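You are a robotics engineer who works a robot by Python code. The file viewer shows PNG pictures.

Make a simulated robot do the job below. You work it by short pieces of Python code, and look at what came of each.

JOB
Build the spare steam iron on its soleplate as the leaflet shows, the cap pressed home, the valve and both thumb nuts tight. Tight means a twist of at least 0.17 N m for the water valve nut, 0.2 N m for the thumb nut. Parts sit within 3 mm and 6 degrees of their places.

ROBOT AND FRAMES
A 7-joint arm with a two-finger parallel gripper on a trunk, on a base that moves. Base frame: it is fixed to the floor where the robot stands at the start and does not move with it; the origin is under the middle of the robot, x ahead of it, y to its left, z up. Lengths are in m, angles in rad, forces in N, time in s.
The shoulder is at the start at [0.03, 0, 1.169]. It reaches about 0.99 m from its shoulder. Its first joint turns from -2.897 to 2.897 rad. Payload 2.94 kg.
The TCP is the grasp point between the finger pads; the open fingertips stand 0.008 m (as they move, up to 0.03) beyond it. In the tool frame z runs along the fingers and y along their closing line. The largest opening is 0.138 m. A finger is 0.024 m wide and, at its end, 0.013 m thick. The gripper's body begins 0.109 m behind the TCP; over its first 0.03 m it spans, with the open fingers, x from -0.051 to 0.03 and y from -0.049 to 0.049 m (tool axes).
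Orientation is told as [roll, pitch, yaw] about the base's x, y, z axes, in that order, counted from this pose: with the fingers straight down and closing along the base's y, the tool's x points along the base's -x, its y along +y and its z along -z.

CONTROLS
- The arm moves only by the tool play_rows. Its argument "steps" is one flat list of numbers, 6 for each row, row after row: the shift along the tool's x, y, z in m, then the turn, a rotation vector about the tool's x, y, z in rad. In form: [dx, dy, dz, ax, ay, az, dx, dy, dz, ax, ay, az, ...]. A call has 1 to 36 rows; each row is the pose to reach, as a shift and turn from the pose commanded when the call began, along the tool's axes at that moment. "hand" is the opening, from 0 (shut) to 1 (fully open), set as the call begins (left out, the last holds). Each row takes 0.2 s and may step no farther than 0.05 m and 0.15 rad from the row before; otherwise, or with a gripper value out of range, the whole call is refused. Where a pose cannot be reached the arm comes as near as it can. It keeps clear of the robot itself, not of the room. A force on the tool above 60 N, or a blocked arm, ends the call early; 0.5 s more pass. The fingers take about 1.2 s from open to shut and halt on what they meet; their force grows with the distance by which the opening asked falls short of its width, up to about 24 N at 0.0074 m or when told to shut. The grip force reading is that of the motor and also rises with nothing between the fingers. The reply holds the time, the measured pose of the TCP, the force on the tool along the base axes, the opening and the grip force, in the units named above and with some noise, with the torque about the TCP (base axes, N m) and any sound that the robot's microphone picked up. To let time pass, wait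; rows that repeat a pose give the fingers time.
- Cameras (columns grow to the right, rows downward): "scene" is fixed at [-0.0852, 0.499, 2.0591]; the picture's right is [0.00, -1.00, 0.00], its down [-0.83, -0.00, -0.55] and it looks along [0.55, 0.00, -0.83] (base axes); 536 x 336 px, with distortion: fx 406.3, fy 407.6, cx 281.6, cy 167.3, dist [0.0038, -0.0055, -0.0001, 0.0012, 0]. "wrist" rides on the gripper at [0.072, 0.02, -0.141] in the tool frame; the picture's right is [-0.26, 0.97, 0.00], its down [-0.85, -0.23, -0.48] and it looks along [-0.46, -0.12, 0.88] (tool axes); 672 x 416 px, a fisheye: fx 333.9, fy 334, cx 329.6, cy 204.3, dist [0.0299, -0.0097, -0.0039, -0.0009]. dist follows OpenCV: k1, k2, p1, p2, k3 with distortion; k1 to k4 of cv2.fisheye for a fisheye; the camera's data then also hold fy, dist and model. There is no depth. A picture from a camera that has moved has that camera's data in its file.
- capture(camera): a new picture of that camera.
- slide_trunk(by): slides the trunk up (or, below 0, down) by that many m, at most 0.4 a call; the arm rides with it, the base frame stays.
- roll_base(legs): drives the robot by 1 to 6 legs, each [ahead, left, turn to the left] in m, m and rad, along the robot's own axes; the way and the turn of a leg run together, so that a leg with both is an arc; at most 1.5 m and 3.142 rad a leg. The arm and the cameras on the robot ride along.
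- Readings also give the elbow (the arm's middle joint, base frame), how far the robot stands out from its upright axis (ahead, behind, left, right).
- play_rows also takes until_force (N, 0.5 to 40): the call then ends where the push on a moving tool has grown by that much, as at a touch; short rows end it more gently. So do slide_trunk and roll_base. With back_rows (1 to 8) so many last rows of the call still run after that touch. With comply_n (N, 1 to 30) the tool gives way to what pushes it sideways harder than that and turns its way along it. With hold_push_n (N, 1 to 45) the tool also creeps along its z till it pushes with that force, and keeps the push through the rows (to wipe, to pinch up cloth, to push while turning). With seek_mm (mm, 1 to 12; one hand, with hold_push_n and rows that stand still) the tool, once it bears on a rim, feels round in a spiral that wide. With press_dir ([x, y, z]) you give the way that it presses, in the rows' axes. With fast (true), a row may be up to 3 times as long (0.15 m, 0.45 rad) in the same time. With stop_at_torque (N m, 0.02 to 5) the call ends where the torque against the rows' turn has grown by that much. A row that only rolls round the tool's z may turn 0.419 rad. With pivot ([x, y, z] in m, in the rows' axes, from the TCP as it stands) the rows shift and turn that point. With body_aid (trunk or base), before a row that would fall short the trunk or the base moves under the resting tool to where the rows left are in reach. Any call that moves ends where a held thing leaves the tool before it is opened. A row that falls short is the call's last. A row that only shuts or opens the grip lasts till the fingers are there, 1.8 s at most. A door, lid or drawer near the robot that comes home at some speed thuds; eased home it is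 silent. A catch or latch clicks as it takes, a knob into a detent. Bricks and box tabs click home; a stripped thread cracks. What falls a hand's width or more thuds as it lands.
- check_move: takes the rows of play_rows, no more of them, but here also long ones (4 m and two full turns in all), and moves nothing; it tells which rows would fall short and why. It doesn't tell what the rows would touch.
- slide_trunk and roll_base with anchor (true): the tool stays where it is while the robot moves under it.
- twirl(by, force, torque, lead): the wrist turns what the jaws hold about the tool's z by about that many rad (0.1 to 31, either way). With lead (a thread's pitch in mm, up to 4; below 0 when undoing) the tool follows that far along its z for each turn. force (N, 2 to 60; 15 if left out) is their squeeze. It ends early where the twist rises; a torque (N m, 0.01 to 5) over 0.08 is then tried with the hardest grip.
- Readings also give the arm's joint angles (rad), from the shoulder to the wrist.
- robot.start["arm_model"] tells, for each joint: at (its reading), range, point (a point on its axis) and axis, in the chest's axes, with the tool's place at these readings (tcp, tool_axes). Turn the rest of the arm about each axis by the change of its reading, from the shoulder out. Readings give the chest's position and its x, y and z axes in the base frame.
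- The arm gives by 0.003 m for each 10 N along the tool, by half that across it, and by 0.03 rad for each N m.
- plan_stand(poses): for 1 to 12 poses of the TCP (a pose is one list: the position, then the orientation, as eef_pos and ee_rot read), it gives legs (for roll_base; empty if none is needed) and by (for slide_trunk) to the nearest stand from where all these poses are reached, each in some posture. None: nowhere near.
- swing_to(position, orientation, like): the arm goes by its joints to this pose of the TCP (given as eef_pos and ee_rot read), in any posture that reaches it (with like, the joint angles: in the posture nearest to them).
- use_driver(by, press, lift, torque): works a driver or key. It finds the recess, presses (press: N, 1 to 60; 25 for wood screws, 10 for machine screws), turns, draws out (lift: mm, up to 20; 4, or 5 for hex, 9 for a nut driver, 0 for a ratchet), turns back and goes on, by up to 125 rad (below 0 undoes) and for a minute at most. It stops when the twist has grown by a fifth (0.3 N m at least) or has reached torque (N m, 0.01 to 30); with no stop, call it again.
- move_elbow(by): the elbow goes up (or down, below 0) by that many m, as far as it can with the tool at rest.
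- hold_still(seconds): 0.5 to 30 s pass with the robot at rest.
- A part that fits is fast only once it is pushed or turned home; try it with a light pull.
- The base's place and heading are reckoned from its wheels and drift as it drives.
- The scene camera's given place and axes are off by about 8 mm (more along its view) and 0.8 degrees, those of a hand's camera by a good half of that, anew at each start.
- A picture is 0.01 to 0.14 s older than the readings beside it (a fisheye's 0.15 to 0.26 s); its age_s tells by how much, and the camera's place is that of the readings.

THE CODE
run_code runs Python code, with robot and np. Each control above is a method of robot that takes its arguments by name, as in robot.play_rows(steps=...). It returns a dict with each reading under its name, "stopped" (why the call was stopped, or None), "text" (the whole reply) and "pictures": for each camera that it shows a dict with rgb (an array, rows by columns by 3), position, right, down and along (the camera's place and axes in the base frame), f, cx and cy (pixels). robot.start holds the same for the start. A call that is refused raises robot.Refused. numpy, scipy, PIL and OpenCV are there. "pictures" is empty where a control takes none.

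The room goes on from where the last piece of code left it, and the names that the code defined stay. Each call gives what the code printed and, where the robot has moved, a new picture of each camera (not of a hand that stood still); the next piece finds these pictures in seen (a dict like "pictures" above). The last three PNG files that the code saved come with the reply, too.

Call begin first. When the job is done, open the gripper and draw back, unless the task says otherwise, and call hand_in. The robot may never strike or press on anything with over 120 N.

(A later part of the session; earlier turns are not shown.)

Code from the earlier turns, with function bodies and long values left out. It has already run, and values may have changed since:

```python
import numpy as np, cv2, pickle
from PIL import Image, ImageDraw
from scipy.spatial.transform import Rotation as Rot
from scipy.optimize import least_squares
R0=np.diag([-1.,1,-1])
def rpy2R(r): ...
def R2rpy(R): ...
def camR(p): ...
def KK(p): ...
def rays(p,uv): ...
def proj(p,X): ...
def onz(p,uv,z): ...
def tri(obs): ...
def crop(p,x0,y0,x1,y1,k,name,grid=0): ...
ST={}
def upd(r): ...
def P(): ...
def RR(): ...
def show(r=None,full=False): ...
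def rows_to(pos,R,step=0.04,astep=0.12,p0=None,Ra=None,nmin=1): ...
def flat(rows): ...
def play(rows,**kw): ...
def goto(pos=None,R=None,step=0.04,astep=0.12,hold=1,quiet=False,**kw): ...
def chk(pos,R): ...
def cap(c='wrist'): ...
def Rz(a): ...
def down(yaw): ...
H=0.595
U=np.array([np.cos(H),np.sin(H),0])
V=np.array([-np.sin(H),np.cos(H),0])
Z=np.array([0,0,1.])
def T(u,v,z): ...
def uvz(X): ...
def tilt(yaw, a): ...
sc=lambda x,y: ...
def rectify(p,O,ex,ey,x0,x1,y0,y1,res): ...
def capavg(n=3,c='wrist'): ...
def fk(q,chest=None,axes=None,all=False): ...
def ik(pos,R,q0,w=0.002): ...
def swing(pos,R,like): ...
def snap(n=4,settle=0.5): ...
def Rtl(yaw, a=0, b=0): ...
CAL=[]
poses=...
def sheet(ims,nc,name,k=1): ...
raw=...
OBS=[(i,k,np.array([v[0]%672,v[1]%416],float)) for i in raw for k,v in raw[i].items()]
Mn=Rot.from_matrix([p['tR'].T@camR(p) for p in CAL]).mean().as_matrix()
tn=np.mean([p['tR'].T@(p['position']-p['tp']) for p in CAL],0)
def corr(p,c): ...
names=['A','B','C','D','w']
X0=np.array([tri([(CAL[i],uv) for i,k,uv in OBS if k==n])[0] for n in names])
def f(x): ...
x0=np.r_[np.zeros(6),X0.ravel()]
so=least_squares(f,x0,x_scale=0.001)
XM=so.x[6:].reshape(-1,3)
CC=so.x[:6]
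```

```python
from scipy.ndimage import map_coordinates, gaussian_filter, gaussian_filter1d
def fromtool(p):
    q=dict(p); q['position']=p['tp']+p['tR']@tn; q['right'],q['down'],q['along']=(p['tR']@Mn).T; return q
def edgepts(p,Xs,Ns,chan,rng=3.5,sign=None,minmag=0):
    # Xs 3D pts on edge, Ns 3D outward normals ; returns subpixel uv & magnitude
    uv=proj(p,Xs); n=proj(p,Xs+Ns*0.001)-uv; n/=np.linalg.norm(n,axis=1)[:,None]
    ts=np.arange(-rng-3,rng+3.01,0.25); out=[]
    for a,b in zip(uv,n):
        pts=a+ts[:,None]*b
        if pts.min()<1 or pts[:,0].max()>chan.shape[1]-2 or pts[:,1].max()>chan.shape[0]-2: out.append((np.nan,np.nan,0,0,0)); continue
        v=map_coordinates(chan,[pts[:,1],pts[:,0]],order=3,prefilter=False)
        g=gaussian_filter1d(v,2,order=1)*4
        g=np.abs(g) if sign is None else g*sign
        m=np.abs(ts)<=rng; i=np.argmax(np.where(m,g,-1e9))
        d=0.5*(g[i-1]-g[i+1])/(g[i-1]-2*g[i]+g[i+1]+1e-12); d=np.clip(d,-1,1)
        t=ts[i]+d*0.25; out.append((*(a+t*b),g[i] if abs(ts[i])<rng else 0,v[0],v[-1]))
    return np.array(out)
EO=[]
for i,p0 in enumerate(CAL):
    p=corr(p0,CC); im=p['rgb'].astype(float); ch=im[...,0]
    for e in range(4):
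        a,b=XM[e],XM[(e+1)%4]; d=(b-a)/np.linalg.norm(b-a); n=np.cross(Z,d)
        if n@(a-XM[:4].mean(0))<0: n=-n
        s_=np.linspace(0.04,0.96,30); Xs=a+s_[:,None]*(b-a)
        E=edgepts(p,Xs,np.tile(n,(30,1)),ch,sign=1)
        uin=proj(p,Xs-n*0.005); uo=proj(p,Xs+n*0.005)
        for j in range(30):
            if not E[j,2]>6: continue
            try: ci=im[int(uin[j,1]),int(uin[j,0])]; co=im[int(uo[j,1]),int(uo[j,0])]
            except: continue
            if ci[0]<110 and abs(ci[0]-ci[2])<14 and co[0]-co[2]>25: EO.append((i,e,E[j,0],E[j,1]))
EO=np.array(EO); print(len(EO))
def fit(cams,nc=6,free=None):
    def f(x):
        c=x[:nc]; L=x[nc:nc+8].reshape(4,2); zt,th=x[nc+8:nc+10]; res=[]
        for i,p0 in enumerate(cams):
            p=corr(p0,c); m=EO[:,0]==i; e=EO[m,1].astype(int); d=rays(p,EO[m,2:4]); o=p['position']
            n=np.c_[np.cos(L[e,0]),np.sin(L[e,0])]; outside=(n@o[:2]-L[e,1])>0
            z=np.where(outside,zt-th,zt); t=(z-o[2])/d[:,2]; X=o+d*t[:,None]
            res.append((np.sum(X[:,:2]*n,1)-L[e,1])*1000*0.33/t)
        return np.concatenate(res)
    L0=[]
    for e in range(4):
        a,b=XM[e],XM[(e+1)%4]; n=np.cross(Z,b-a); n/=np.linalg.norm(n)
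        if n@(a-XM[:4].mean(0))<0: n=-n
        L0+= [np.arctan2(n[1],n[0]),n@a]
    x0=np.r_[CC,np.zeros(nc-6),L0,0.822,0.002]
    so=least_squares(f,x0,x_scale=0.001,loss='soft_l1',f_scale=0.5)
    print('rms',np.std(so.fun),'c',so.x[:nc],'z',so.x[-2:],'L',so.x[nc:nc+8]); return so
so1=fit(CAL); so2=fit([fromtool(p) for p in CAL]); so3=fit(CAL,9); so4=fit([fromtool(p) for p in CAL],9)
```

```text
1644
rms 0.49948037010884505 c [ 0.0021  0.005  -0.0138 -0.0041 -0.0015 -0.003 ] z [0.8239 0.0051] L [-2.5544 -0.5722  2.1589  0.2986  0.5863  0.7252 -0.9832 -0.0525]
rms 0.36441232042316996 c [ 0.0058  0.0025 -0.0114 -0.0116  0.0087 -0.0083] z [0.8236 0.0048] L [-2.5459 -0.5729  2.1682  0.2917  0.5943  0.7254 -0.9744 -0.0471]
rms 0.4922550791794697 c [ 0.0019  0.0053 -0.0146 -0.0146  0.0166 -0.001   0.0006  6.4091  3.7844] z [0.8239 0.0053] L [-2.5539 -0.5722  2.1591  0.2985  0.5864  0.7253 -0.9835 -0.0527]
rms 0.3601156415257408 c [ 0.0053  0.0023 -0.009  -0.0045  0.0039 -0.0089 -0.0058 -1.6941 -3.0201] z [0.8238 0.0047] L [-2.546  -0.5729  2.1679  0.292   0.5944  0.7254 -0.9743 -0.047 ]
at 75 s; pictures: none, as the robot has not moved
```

```python
CT=so2.x[:6].copy()
def cal(p): return corr(fromtool(p),CT)
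CV=[cal(p) for p in CAL]
crop(CV[15],240,40,460,220,6,'a.png',grid=10)
crop(CV[2],180,90,400,230,6,'b.png',grid=10)
crop(CV[3],300,60,530,200,6,'c.png',grid=10)
```

```text
at 75 s; pictures: a.png, b.png, c.png
```

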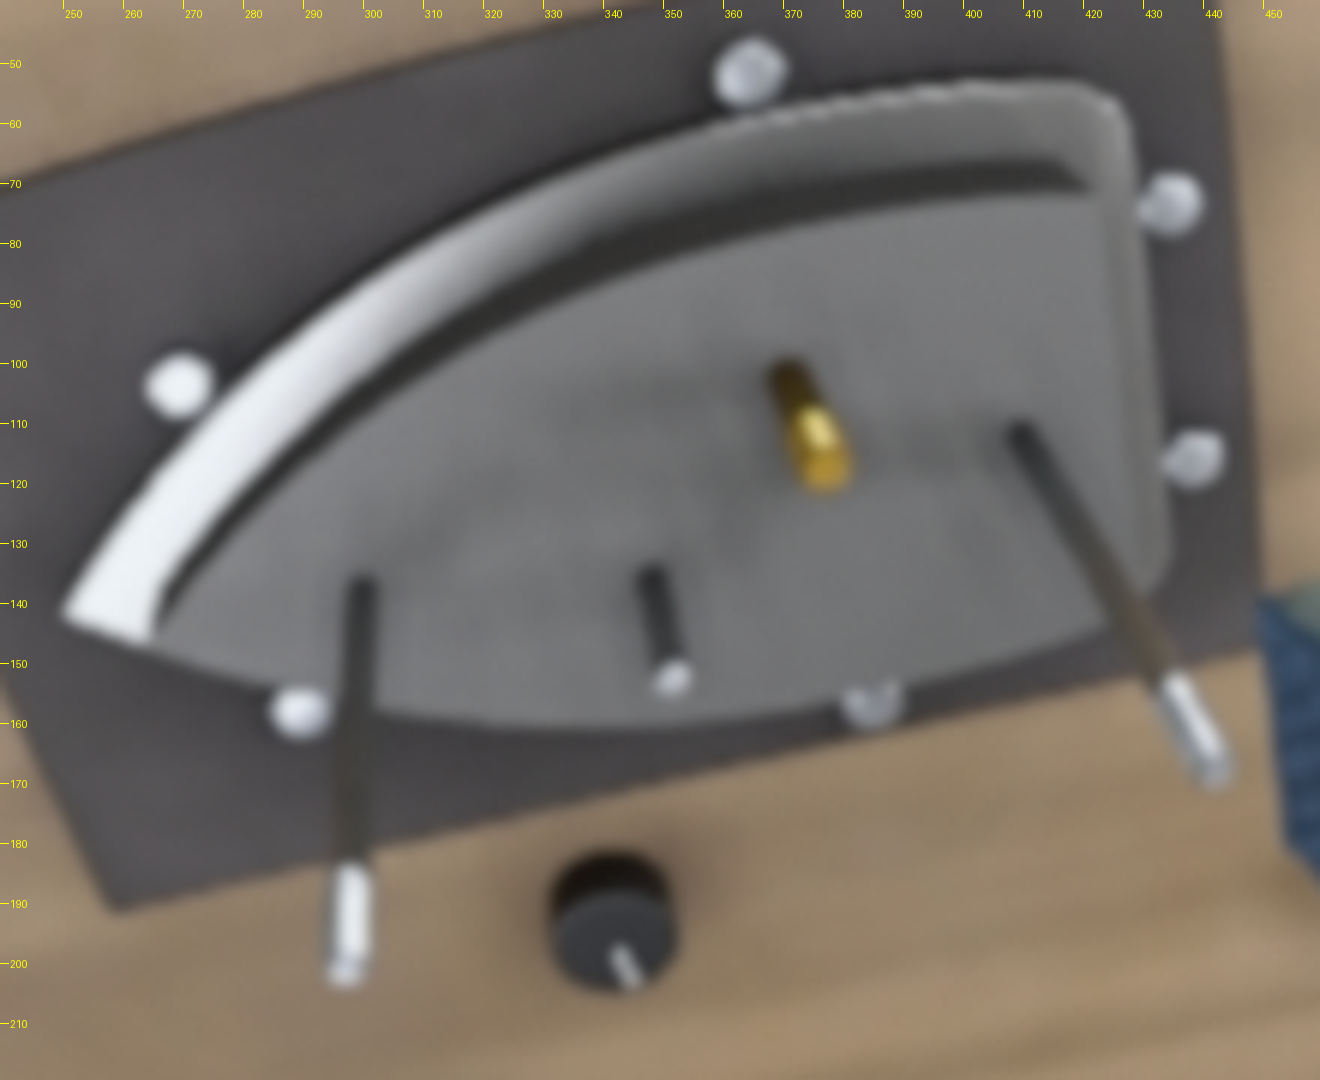

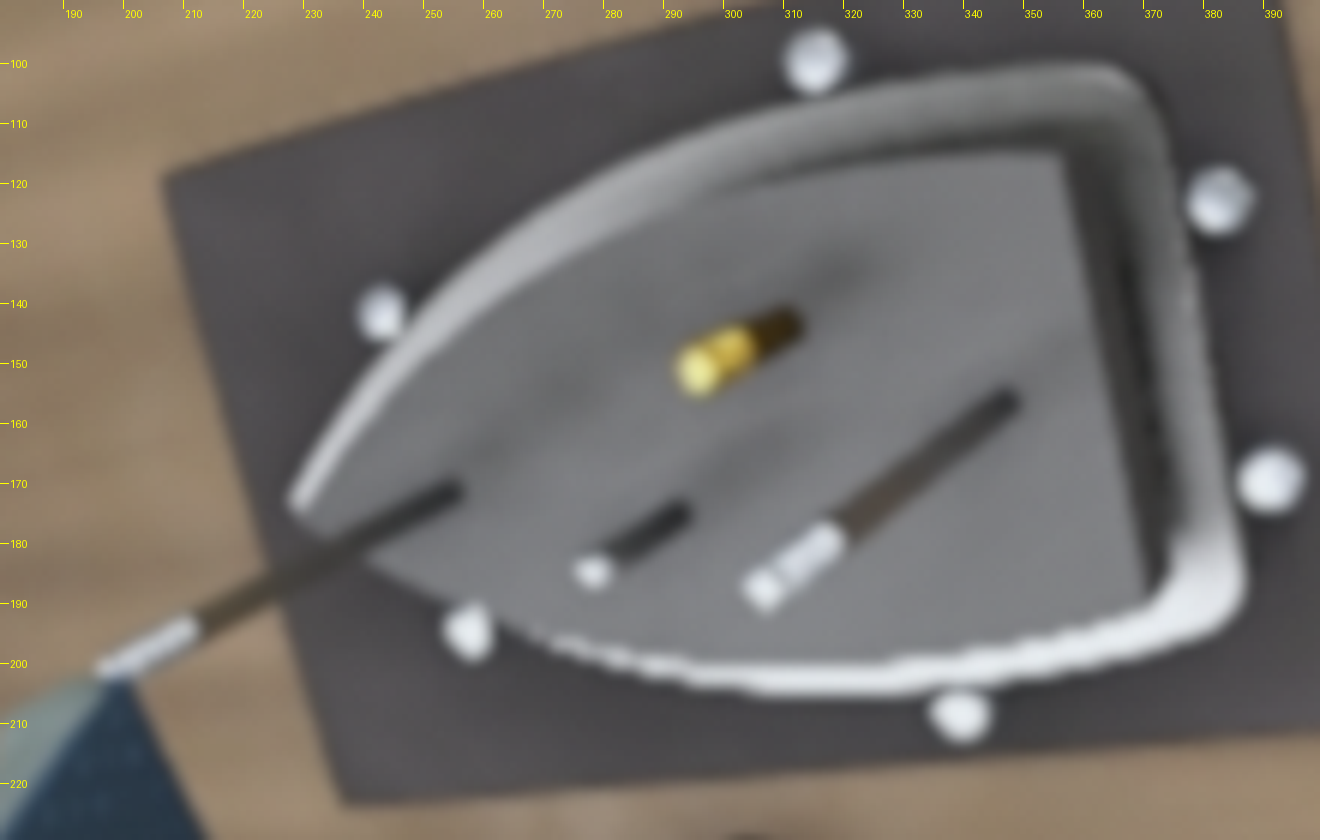

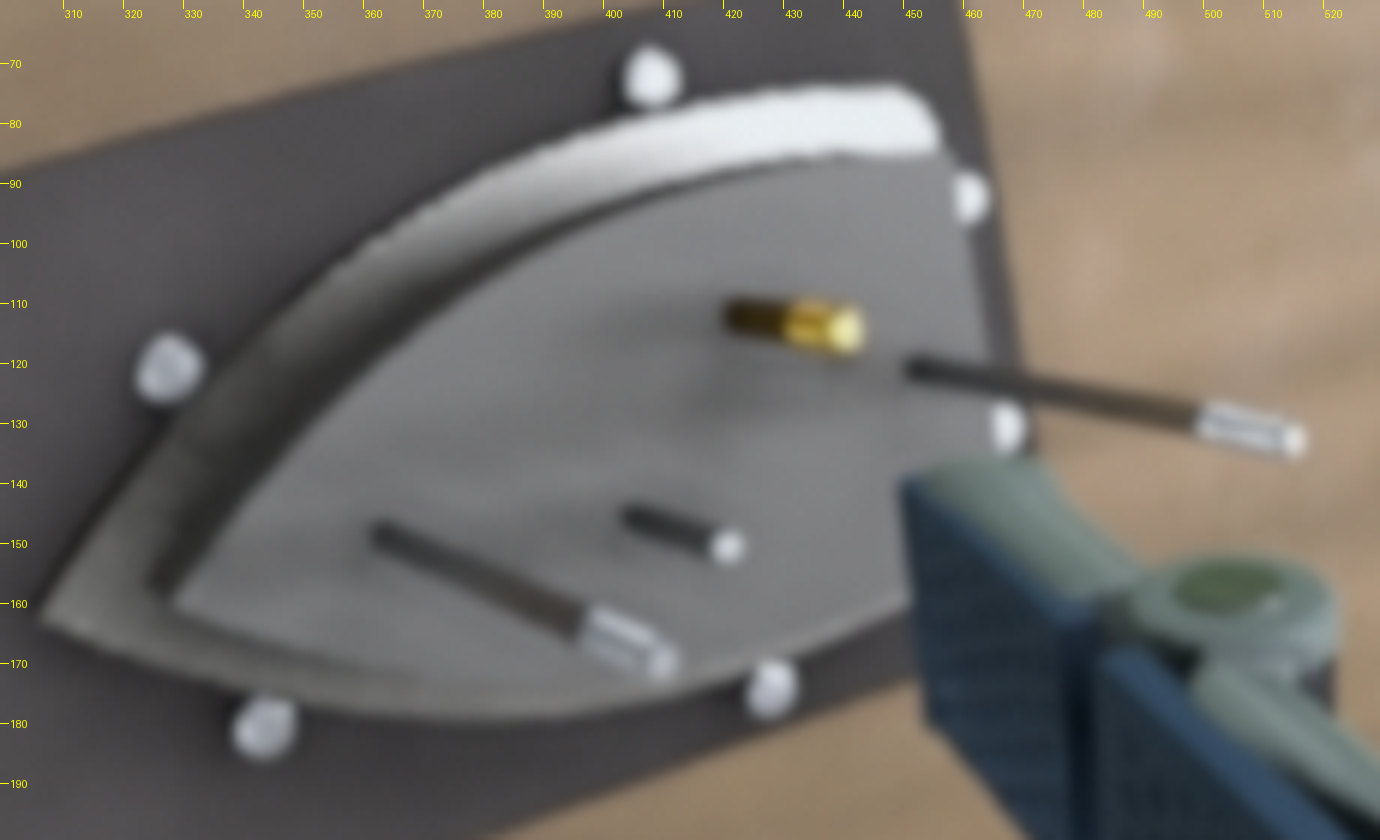

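```python
def cp(x0,y0,k): return lambda x,y:np.array([x0+(x+.5)/k-.5,y0+(y+.5)/k-.5])
a_,b_,c_=cp(240,40,6),cp(180,90,6),cp(300,60,6)
F={'Ftop':[(346,971),(108,672),(660,661)],'Fbot':[(362,588),(449,491),(384,535)],'Fthr':[(351,878),(186,628),(596,630)],
'Rtop':[(1215,770),(765,590),(1293,441)],'Rbot':[(1021,434),(1004,402),(918,369)],'Rthr':[(1176,688),(826,538),(1210,420)],
'Ktop':[(672,678),(593,572),(727,547)],'Kbot':[(652,578),(677,513),(634,517)],
'Vtop':[(826,470),(698,372),(845,330)],'Vbot':[(787,376),(785,324),(739,315)],
'tip':[(160,640),(345,535),(172,603)],'rearN':[(1095,198),(1057,153),(942,155)]}
G={}
for k,v in F.items():
    X,e=tri([(CV[15],a_(*v[0])),(CV[2],b_(*v[1])),(CV[3],c_(*v[2]))]); G[k]=X; print(k,uvz(X),np.ravel(e))
print(np.linalg.norm(G['Ftop']-G['Rtop']),np.linalg.norm(G['Fbot']-G['Rbot']))
def ortho(p,c,z,w,h,res=0.0002,ex=None,ey=None):
    # c: (u,v) centre; picture: right=-V, up=+U
    return rectify(p,T(c[0],c[1],z),-V,U,-w/2,w/2,-h/2,h/2,res)
Image.fromarray(ortho(CV[9],(0.65,0.17),G['Kbot'][2],0.28,0.2)).save('a.png')
```

```text
Ftop [0.6477 0.1282 0.9583] [ 0.1  0.1 -0.  -0.3  0.   0.3]
Fbot [0.6482 0.1283 0.8584] [ 0.3  0.3 -0.  -0.2 -0.3 -0.1]
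Fthr [0.6477 0.1285 0.9392] [ 0.2  0.2  0.  -0.1 -0.2 -0.1]
Rtop [0.648  0.2407 0.9585] [ 0.5  1.3  0.2 -0.9 -0.6 -0.2]
Rbot [0.6486 0.241  0.8585] [ 0.6  0.6 -0.1 -0.  -0.6 -0.4]
Rthr [0.6476 0.2414 0.9395] [ 0.3  0.8  0.1 -0.3 -0.4 -0.3]
Ktop [0.6594 0.1756 0.8913] [ 0.5  0.6 -0.  -0.6 -0.3  0.1]
Kbot [0.6595 0.1755 0.8584] [ 0.3  0.2 -0.   0.  -0.2 -0.2]
Vtop [0.6294 0.2047 0.8928] [ 0.4  0.6 -0.  -0.6 -0.3  0.1]
Vbot [0.6293 0.2047 0.8577] [ 0.6  0.3 -0.2  0.  -0.4 -0.2]
tip [0.6535 0.0908 0.8468] [ 1.9 -0.6 -1.1 -1.7 -0.4  2.4]
rearN [0.6103 0.258  0.8557] [-0.3 -0.1  0.1  0.6  0.1 -0.5]
0.11252806420575914 0.11266580364365572
at 75 s; pictures: a.png
```

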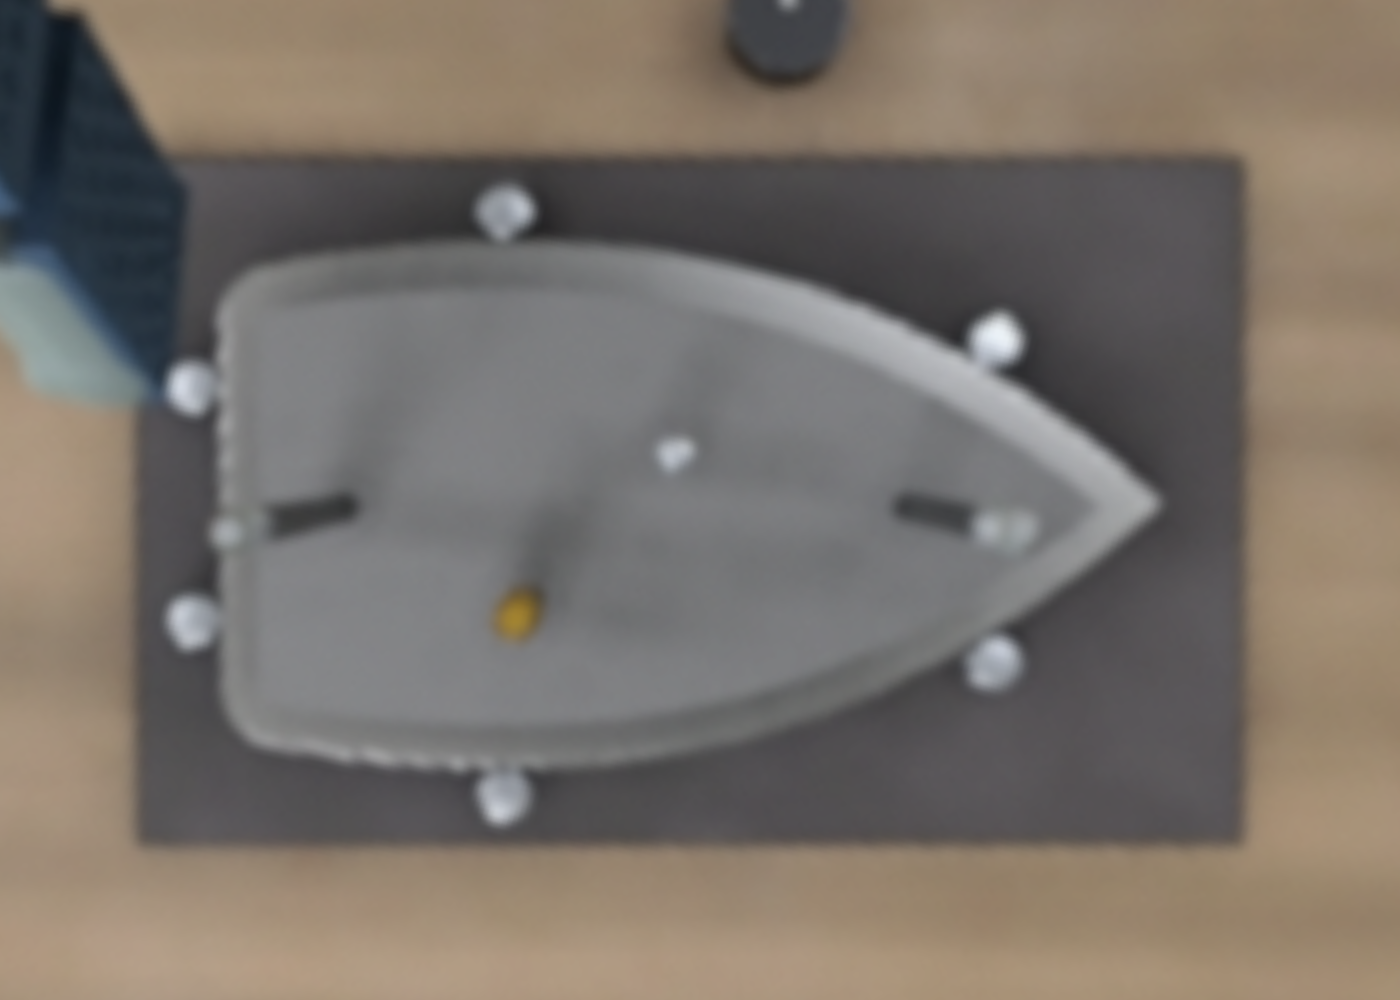

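```python
GM=0.1378
def grip(w,n=1,**kw):
    return play([[0]*6]*n,hand=float(np.clip(w/GM,0,1)),**kw)
def touch(dmax,f=2.0,step=0.001,dirv=None,**kw):
    dirv=-Z if dirv is None else np.array(dirv)
    d=RR().T@dirv; n=min(36,int(np.ceil(dmax/step)))
    return play([list(np.r_[d*step*(i+1),0,0,0]) for i in range(n)],until_force=f,**kw)
Rh=down(H+np.pi/2)
goto(T(0.62,-0.03,1.05),Rh,quiet=True)
goto(T(0.62,-0.03,0.86),Rh,step=0.03)
FI={}
r=touch(0.036); show(r); print(r['text'])
```

```text
t 80.9 pos [0.5298, 0.3247, 0.8601] rot [-0.002, 0.0, 2.167] F [0.1, 0.5, -0.1] M [0.0, -0.04, 0.04] gap 0.1378 gf 0.0 stop None
    joints allow a turn about the tool's z of: [5.76, -1.92]
t 88.5 pos [0.5292, 0.3238, 0.8278] rot [0.0, 0.0, 2.167] F [-0.1, 0.2, 0.4] M [0.0, 0.02, 0.01] gap 0.1378 gf 0.0 stop stopped in row 35: the force on the tool changed by as much as was asked; the commanded pose now lies on the row's line, as far along as the tool got
    joints allow a turn about the tool's z of: [5.76, -2.094] | stopped in row 35: the force on the tool changed by as much as was asked; the commanded pose now lies on the row's line, as far along as the tool got
time: 88.5
eef_pos: [0.5292, 0.3238, 0.8278]
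ee_rot: [0.0, 0.0, 2.167]
wrist_force: [-0.1, 0.2, 0.4]
moment: [0.0, 0.02, 0.01]
finger_gap: 0.1378
grip_force: 0.0
joint angles: [0.387, 0.813, 0.129, 1.843, -0.197, 0.496, -1.684]
elbow: [0.3517, 0.2384, 1.3924]
joints allow a turn about the tool's z of: [5.76, -2.094]
trunk travel left (down, up): [-0.39, 0.064]
robot x, y, heading: [0.0535, 0.1537, 0.601]
stands out: [0.583, 0.283, 0.288, 0.283]
chest position: [0.051, 0.1555, 1.1702]
chest axes: [[0.822, 0.5695, 0.0], [-0.5695, 0.822, 0.0], [0.0, 0.0, 1.0]]
stopped in row 35: the force on the tool changed by as much as was asked; the commanded pose now lies on the row's line, as far along as the tool got
at 88 s; pictures: scene, wrist
```

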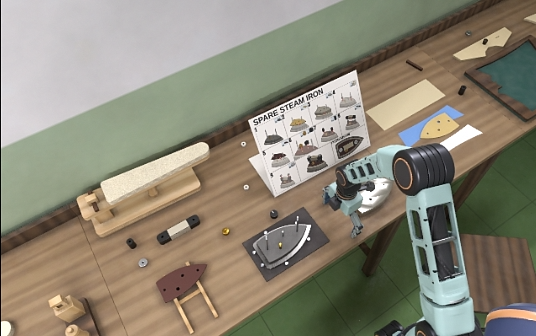

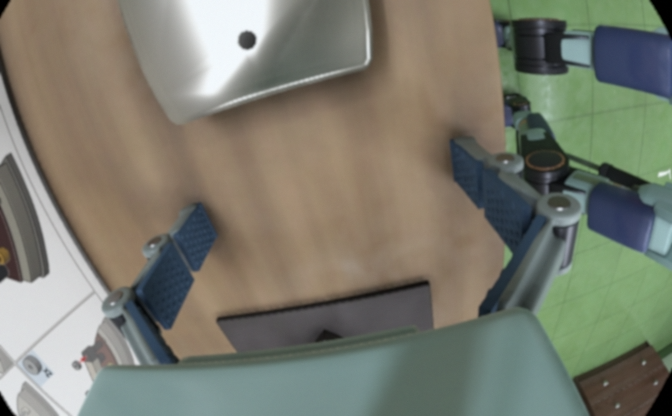

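```python
def mf(t=0.5):
    r=upd(robot.hold_still(seconds=t)); return np.array(r.get('mean force',r['wrist_force']))
def rel(d,n=1,hold=2,w=(0,0,0),**kw):
    Ra=RR(); d=Ra.T@np.array(d,float); w=Ra.T@np.array(w,float)
    rows=[list(np.r_[d*(i+1)/n,w*(i+1)/n]) for i in range(n)]
    return play(rows+[rows[-1]]*hold,**kw)
def probe(n=3,st=0.0008):
    out=[]
    for i in range(n):
        rel([0,0,-st]); out.append((P()[2],mf()[2]))
    return np.array(out)
print(probe(3).tolist())
for w in (0.11,0.09,0.06,0.03,0.015):
    goto(T(0.62,-0.03,0.858),Rh,quiet=True)
    grip(w,3); FI[w]=snap()
    r=touch(0.036,f=2.5); z0=P()[2]
    print(w,ST['finger_gap'],z0,r['stopped'] is not None,probe(3).tolist())
goto(T(0.62,-0.03,0.88),Rh,quiet=True)
```

```text
[[0.8277, 2.76], [0.8277, 5.13], [0.8276, 7.41]]
0.11 0.1103 0.8395 True [[0.8394, 2.46], [0.8393, 4.84], [0.8393, 4.69]]
0.09 0.0901 0.8445 True [[0.8445, 2.54], [0.8444, 5.49], [0.8444, 4.72]]
0.06 0.0601 0.8484 True [[0.8484, 2.41], [0.8489, 2.31], [0.8488, 5.46]]
0.03 0.03 0.8484 True [[0.8484, 2.75], [0.8484, 4.89], [0.8484, 6.85]]
0.015 0.0148 0.8485 True [[0.8485, 2.73], [0.8484, 4.8], [0.8484, 4.8]]
at 137 s; pictures: scene, wrist
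```

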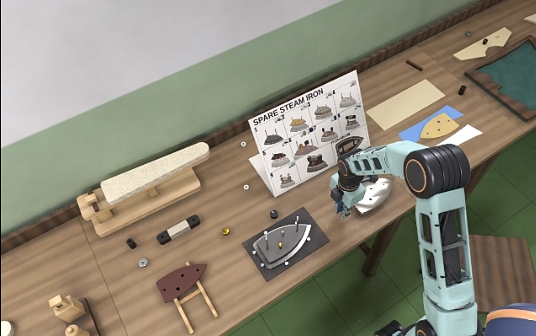

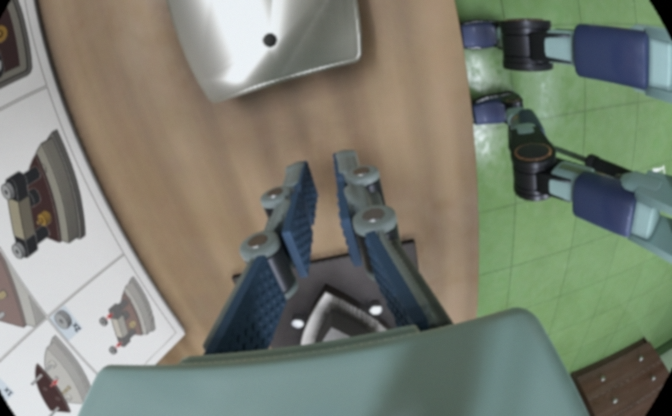

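```python
ZT=0.8195
def ext(g): return float(np.interp(g,[0,0.015,0.03,0.06,0.075,0.09,0.1,0.11,0.125,0.138],[0.028,0.029,0.0293,0.0292,0.0275,0.025,0.0227,0.020,0.0145,0.0083]))
def toolcam(c=None):
    p=dict(CAL[0]); p['tp']=np.zeros(3); p['tR']=np.eye(3); return corr(fromtool(p),CT if c is None else c)
def mark(p,box,k,pts,name=None,col=(255,0,0),r=4,grid=0,lines=None):
    x0,y0,x1,y1=box
    im=p['rgb'] if isinstance(p,dict) else p
    I=Image.fromarray(im[y0:y1,x0:x1]).resize(((x1-x0)*k,(y1-y0)*k),Image.BICUBIC); d=ImageDraw.Draw(I)
    for x,y in pts:
        X,Y=(x-x0+.5)*k-.5,(y-y0+.5)*k-.5; d.line([X-r,Y,X+r,Y],fill=col); d.line([X,Y-r,X,Y+r],fill=col)
    for L in lines or []:
        d.line([((x-x0+.5)*k-.5,(y-y0+.5)*k-.5) for x,y in L],fill=(0,255,0))
    if name: I.save(name)
    return np.array(I)
tc=toolcam()
for w,nm,box in ((0.11,'a.png',(170,110,490,290)),(0.06,'b.png',(220,110,430,290)),(0.015,'c.png',(250,130,410,290))):
    g=FI[w]['gap']; pts=proj(tc,[[sx*0.012,sy*g/2,ext(g)] for sx in(-1,1) for sy in(-1,1)])
    L=[proj(tc,[[0.012,sy*g/2,ext(g)-0.036],[0.012,sy*g/2,ext(g)],[-0.012,sy*g/2,ext(g)],[-0.012,sy*g/2,ext(g)-0.036]]) for sy in(-1,1)]
    mark(FI[w],box,5 if w>0.1 else 6,pts,nm,lines=L)
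```

```text
at 137 s; pictures: a.png, b.png, c.png
```

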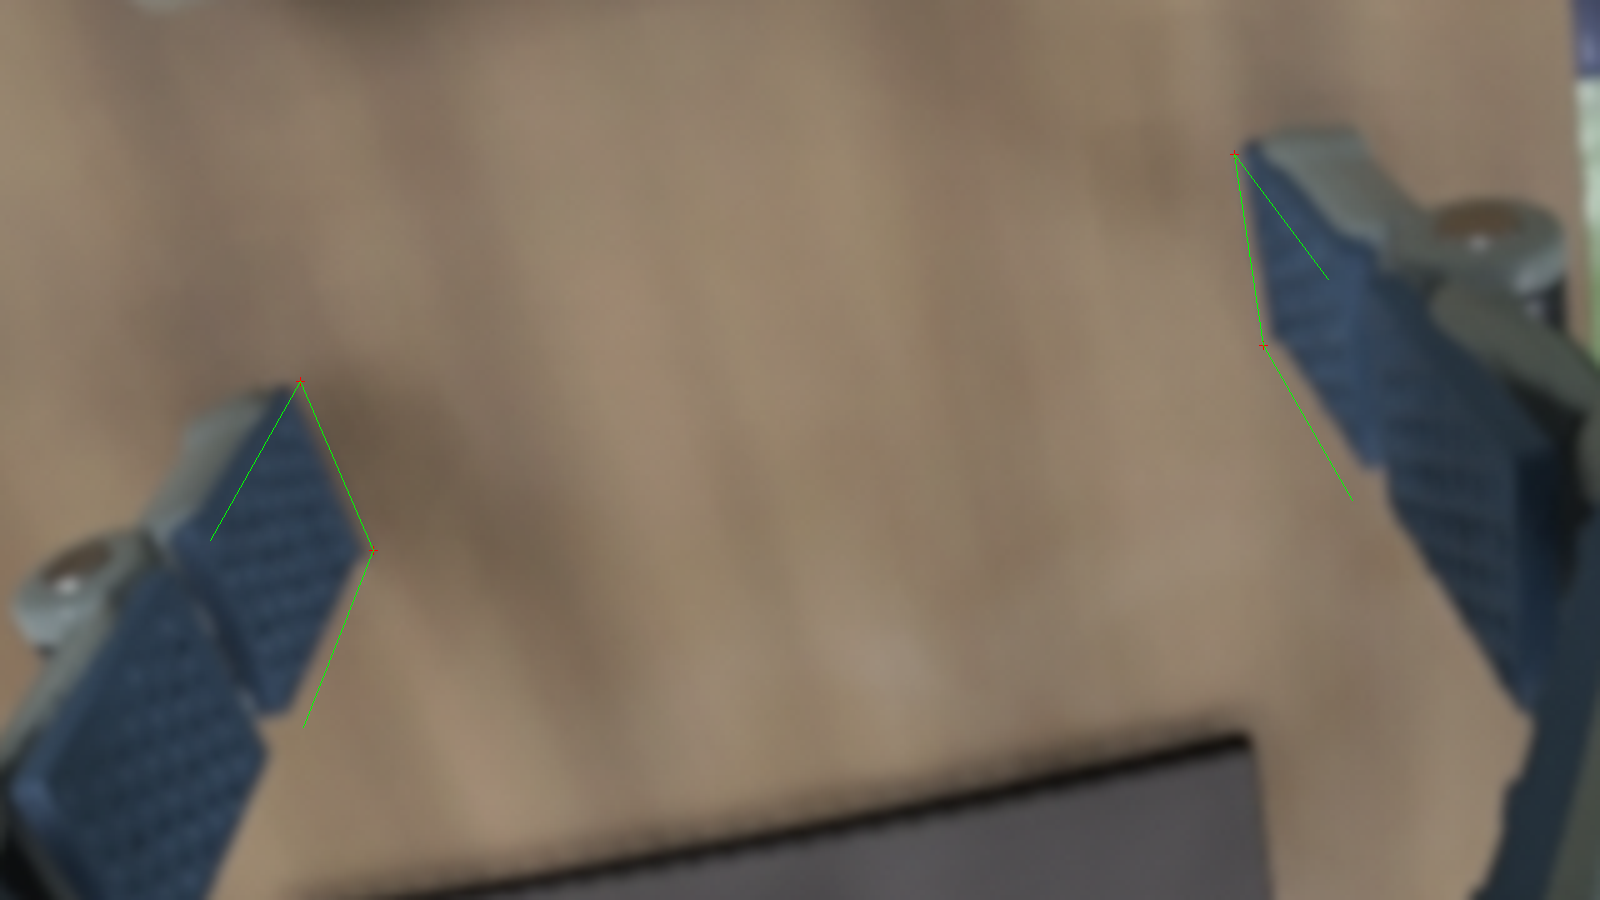

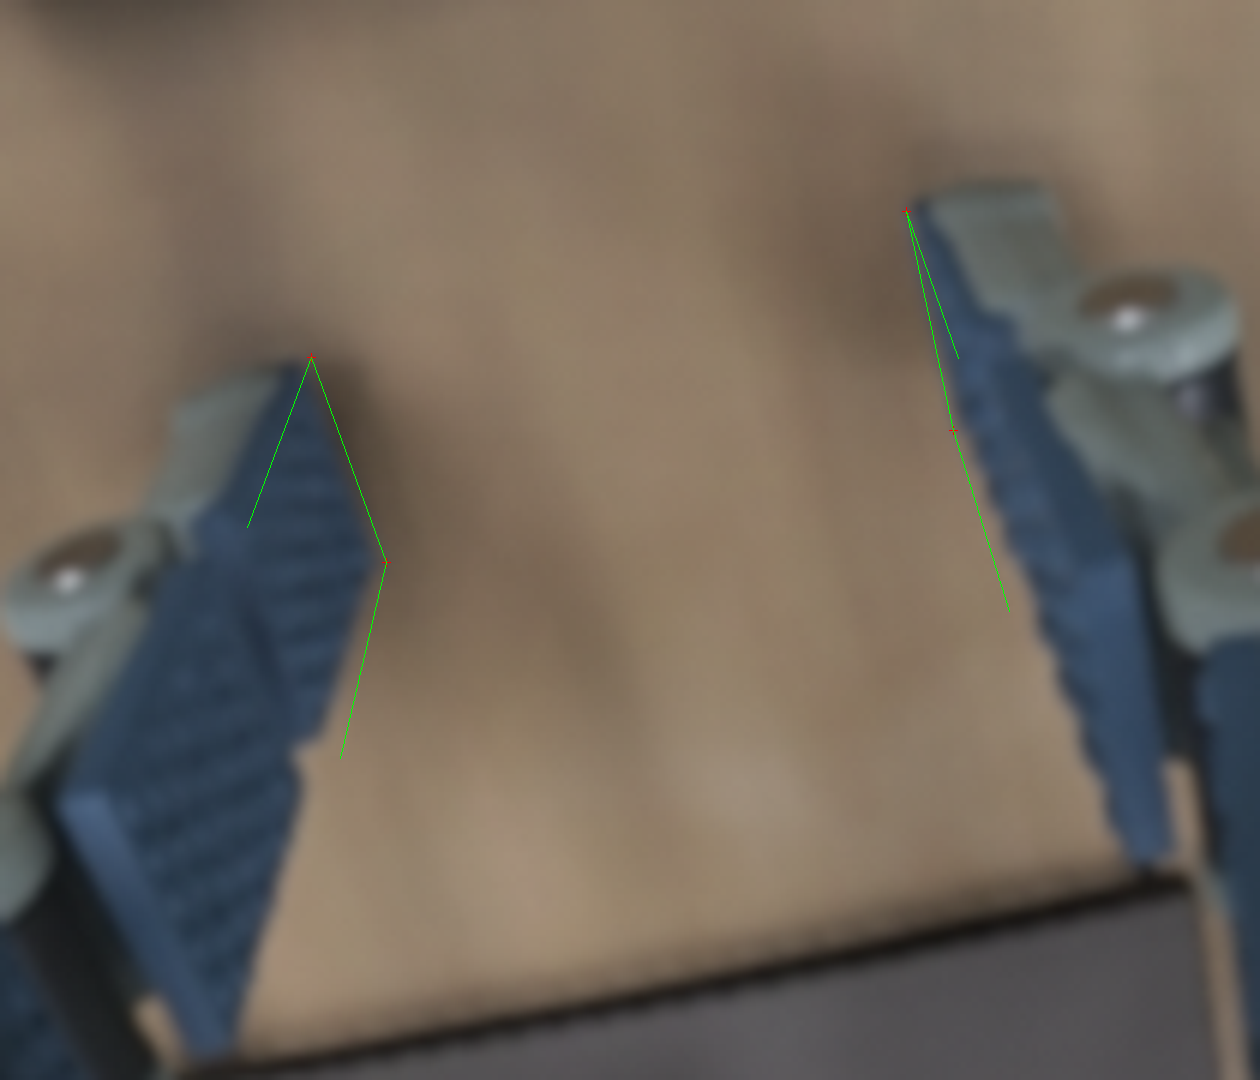

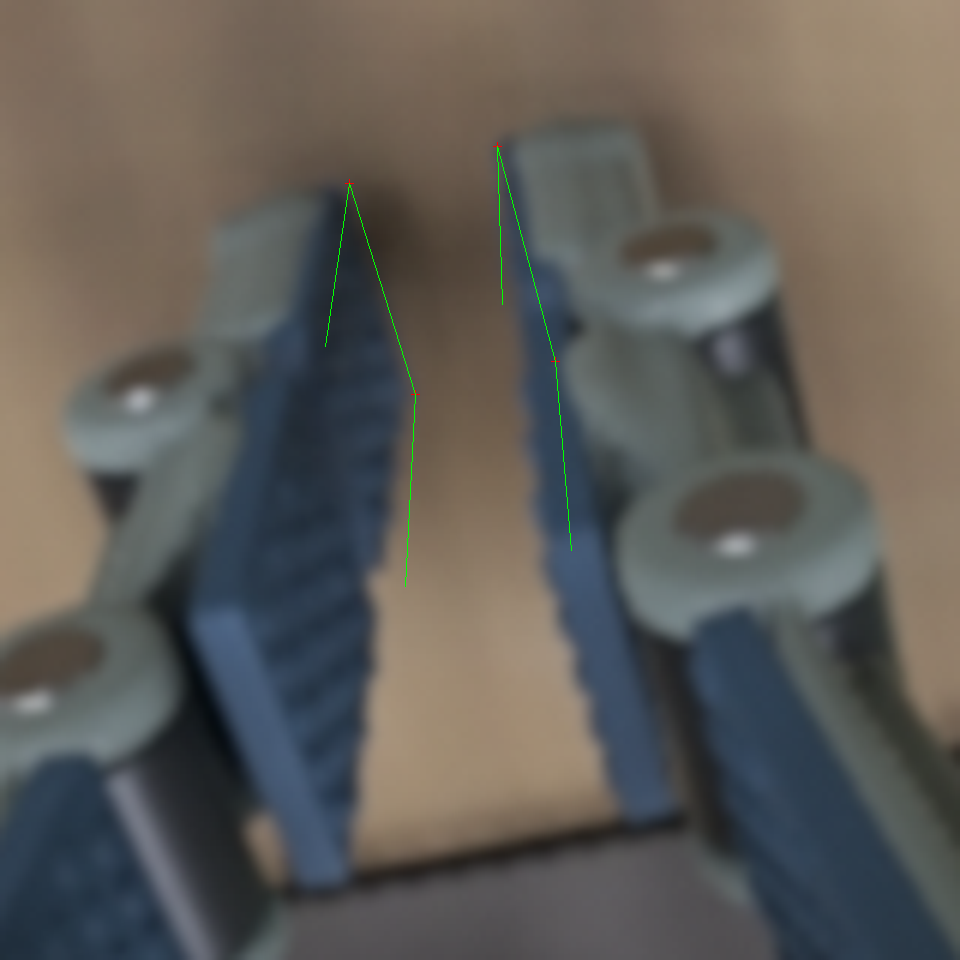

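```python
grip(GM)
goto(T(0.6,-0.05,1.1),Rh,quiet=True)
goto(T(0.58,-0.3,1.15),Rtl(H-1.0,0.1),astep=0.14)
S1=cal(snap())
goto(T(0.35,-0.42,1.2),Rtl(H-1.57,0.1),astep=0.14)
S2=cal(snap())
crop(S1,0,0,672,416,2,'a.png',grid=50); crop(S2,0,0,672,416,2,'b.png',grid=50)
print(ST['text'])
```

```text
t 144.8 pos [0.6488, 0.0756, 1.1483] rot [0.002, -0.093, -0.41] F [0.5, -0.3, 0.4] M [0.03, 0.01, 0.0] gap 0.138 gf 0.0 stop None
    joints allow a turn about the tool's z of: [3.142, -3.491]
t 147.1 pos [0.5241, -0.1513, 1.1999] rot [0.008, -0.094, -0.981] F [0.4, 0.2, 0.1] M [0.01, -0.01, -0.01] gap 0.138 gf 0.1 stop None
    joints allow a turn about the tool's z of: [3.142, -3.491]
time: 147.6
eef_pos: [0.5242, -0.1518, 1.1997]
ee_rot: [0.005, -0.097, -0.978]
wrist_force: [0.3, 0.2, -0.4]
mean force: [0.25, 0.28, 0.08]
moment: [0.01, -0.03, 0.01]
finger_gap: 0.138
grip_force: 0.1
joint angles: [0.88, 0.454, -0.503, 1.293, 0.197, 1.351, 0.222]
elbow: [0.2483, 0.1078, 1.482]
trunk travel left (down, up): [-0.39, 0.064]
robot x, y, heading: [0.0535, 0.1537, 0.601]
stands out: [0.307, 0.283, 0.288, 0.561]
chest position: [0.051, 0.1555, 1.1703]
chest axes: [[0.822, 0.5695, 0.0], [-0.5695, 0.822, 0.0], [0.0, 0.0, 1.0]]
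at 148 s; pictures: scene, wrist, a.png, b.png
```

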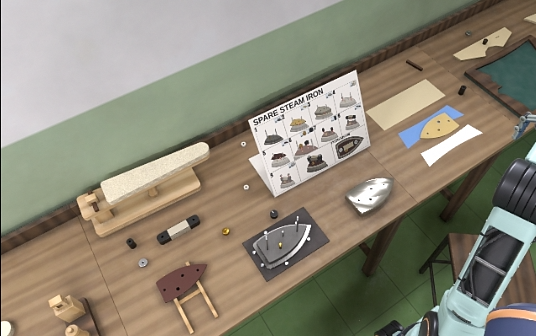

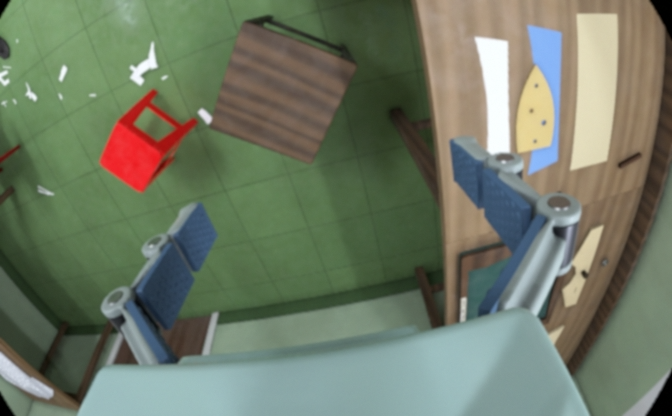

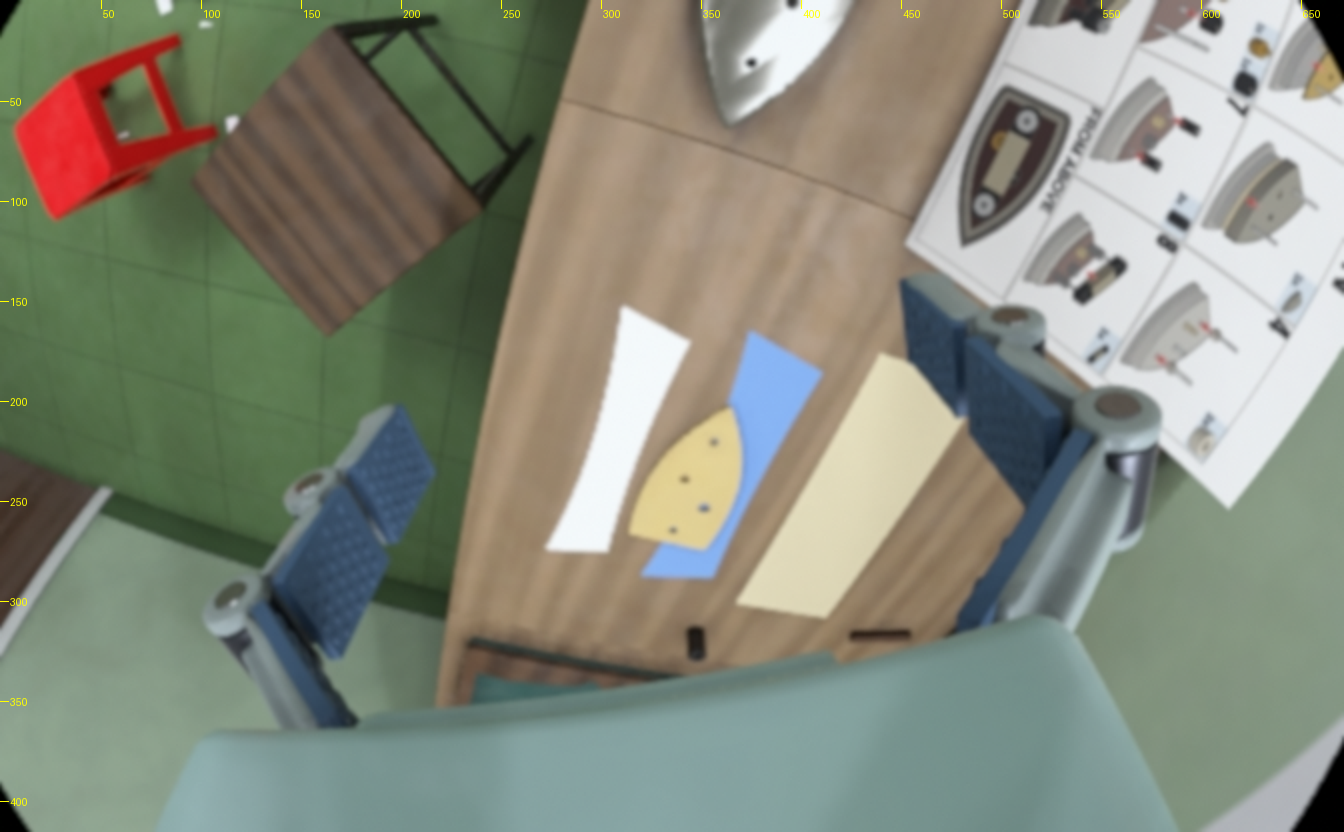

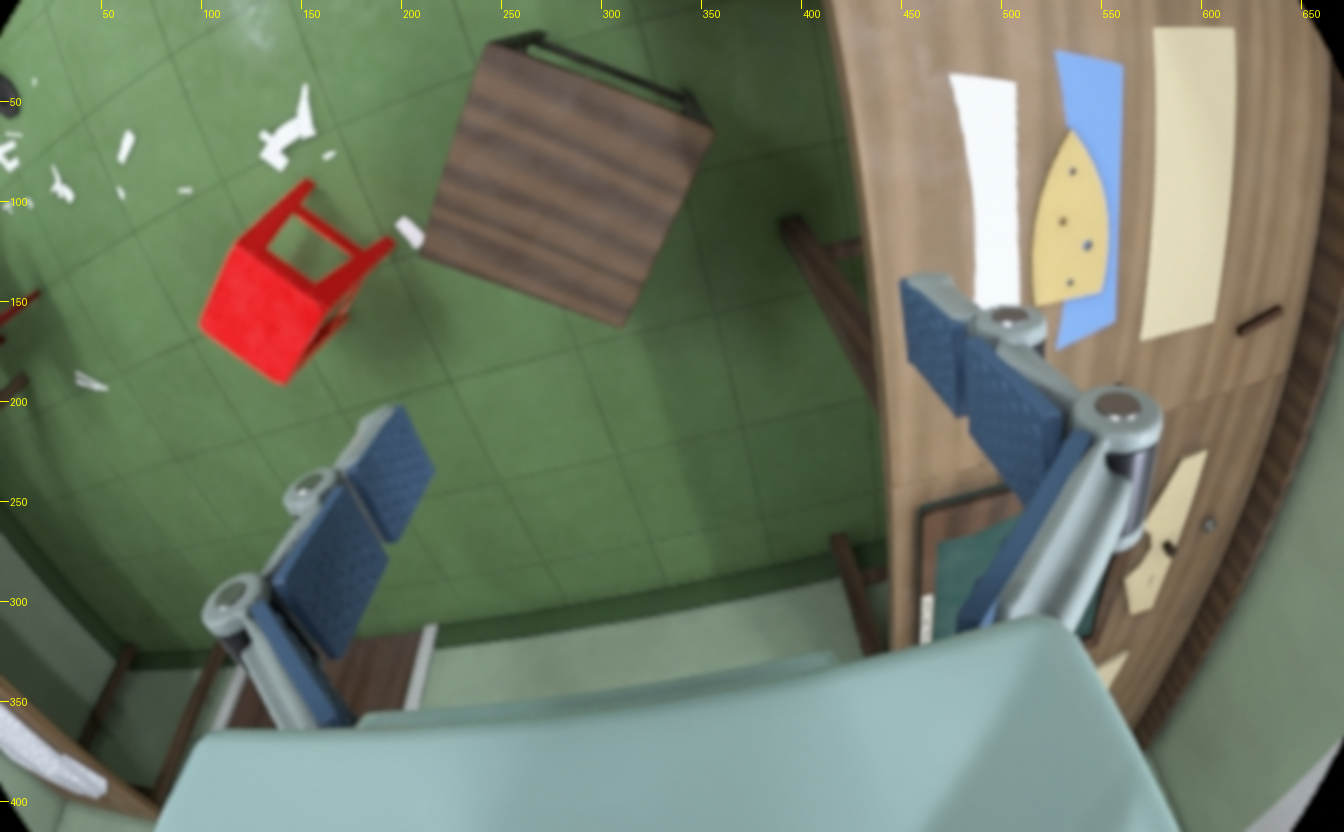

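```python
h2=cp(0,0,2)
def t2(n,a,b):
    X,e=tri([(S1,h2(*a)),(S2,h2(*b))]); print(n,uvz(X),np.ravel(e)); return X
t2('stool1',(330,28),(488,42)); t2('stool2',(483,207),(714,130)); t2('stool3',(330,336),(624,328)); t2('stool4',(191,181),(420,255))
t2('foot1',(436,20),(543,37)); t2('foot2',(531,139),(692,95))
t2('redfoot1',(179,40),(309,182)); t2('redfoot2',(216,132),(393,241))
t2('redtop1',(75,75),(236,243)); t2('redtop2',(112,183),(321,310)); t2('redtop3',(56,220),(284,385)); t2('redtop4',(14,130),(200,324))
for n,a,b in [('gF',(714,442),(1073,171)),('gK',(684,479),(1063,221)),('gV',(704,508),(1088,245)),('gR',(673,530),(1070,282)),('tip',(732,406),(1072,129)),('c1',(628,533),(1035,305)),('c2',(707,550),(1103,292))]: t2(n,a,b)
for n,a in [('tleg',(790,222)),('tleg2',(840,540)),('wall',(440,645)),('wall',(830,575)),('door',(430,628)),('leg',(128,650)),('leg',(220,648)),('lft',(35,296)),('lft',(22,380)),('lft',(10,95)),('litter',(290,130)),('litter',(410,232))]:
    print(n,uvz(onz(S2,h2(*a),0)[0]))
print('nut2',uvz(onz(S2,h2(1208,523),0.828)[0]),'blk3',uvz(onz(S2,h2(1171,548),0.83)[0]),'sp2',uvz(onz(S1,h2(696,642),0.835)[0]))
```

```text
stool1 [ 0.1831 -0.3203  0.4715] [-0.5 -1.1  1.   0.7]
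stool2 [ 0.4271 -0.5138  0.4538] [-0.1 -0.4  0.3  0.2]
stool3 [ 0.2324 -0.7663  0.4584] [-0.1 -0.3  0.2  0.2]
stool4 [-0.0184 -0.5687  0.4569] [-0.2 -0.5  0.5  0.3]
foot1 [ 0.1789 -0.3378 -0.0331] [ 0.   0.1 -0.  -0. ]
foot2 [ 0.4263 -0.5233 -0.0026] [ 0.4  1.4 -1.  -1. ]
redfoot1 [-0.4076 -0.4539 -0.023 ] [-0.5 -0.9  0.9  0.5]
redfoot2 [-0.2662 -0.6423 -0.0015] [-0.1 -0.3  0.3  0.2]
redtop1 [-0.4085 -0.4688  0.3133] [-0.7 -1.1  1.2  0.6]
redtop2 [-0.2744 -0.6373  0.3545] [-1.7 -2.5  2.8  1.4]
redtop3 [-0.4836 -0.7693  0.2989] [-0.4 -0.6  0.7  0.4]
redtop4 [-0.5478 -0.5732  0.3522] [-0.5 -0.9  1.   0.5]
gF [ 0.713  -0.525   0.8329] [-0.3 -0.6  0.5  0.4]
gK [ 0.7012 -0.5708  0.8346] [-0.3 -0.7  0.6  0.5]
gV [ 0.7316 -0.6002  0.8335] [-0.2 -0.6  0.5  0.4]
gR [ 0.7131 -0.6362  0.8329] [-0.3 -0.7  0.6  0.5]
tip [ 0.7156 -0.4876  0.8286] [-0.3 -0.7  0.6  0.5]
c1 [ 0.6727 -0.6522  0.8337] [-0.2 -0.6  0.5  0.4]
c2 [ 0.7564 -0.6566  0.8303] [-0.2 -0.4  0.3  0.3]
tleg [ 0.5697 -0.8385  0.    ]
tleg2 [ 0.5798 -1.832   0.    ]
wall [-0.8069 -1.9859 -0.    ]
wall [ 0.5369 -1.9827  0.    ]
door [-0.7941 -1.8876  0.    ]
leg [-2.4859 -1.8559  0.    ]
leg [-1.8288 -1.8788  0.    ]
lft [-1.4404 -0.3621  0.    ]
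lft [-1.7511 -0.5645  0.    ]
lft [-1.1676  0.1602  0.    ]
litter [-0.3904 -0.325   0.    ]
litter [-0.2204 -0.6343  0.    ]
nut2 [ 1.0407 -1.0997  0.828 ] blk3 [ 0.971 -1.124  0.83 ] sp2 [ 0.7987 -0.8031  0.835 ]
at 148 s; pictures: none, as the robot has not moved
```

```python
sp=capavg(8,'scene'); crop(sp,390,10,536,130,9,'a.png',grid=10)
crop(S2,540,140,660,320,7,'b.png',grid=10)
```

```text
at 148 s; pictures: a.png, b.png
```

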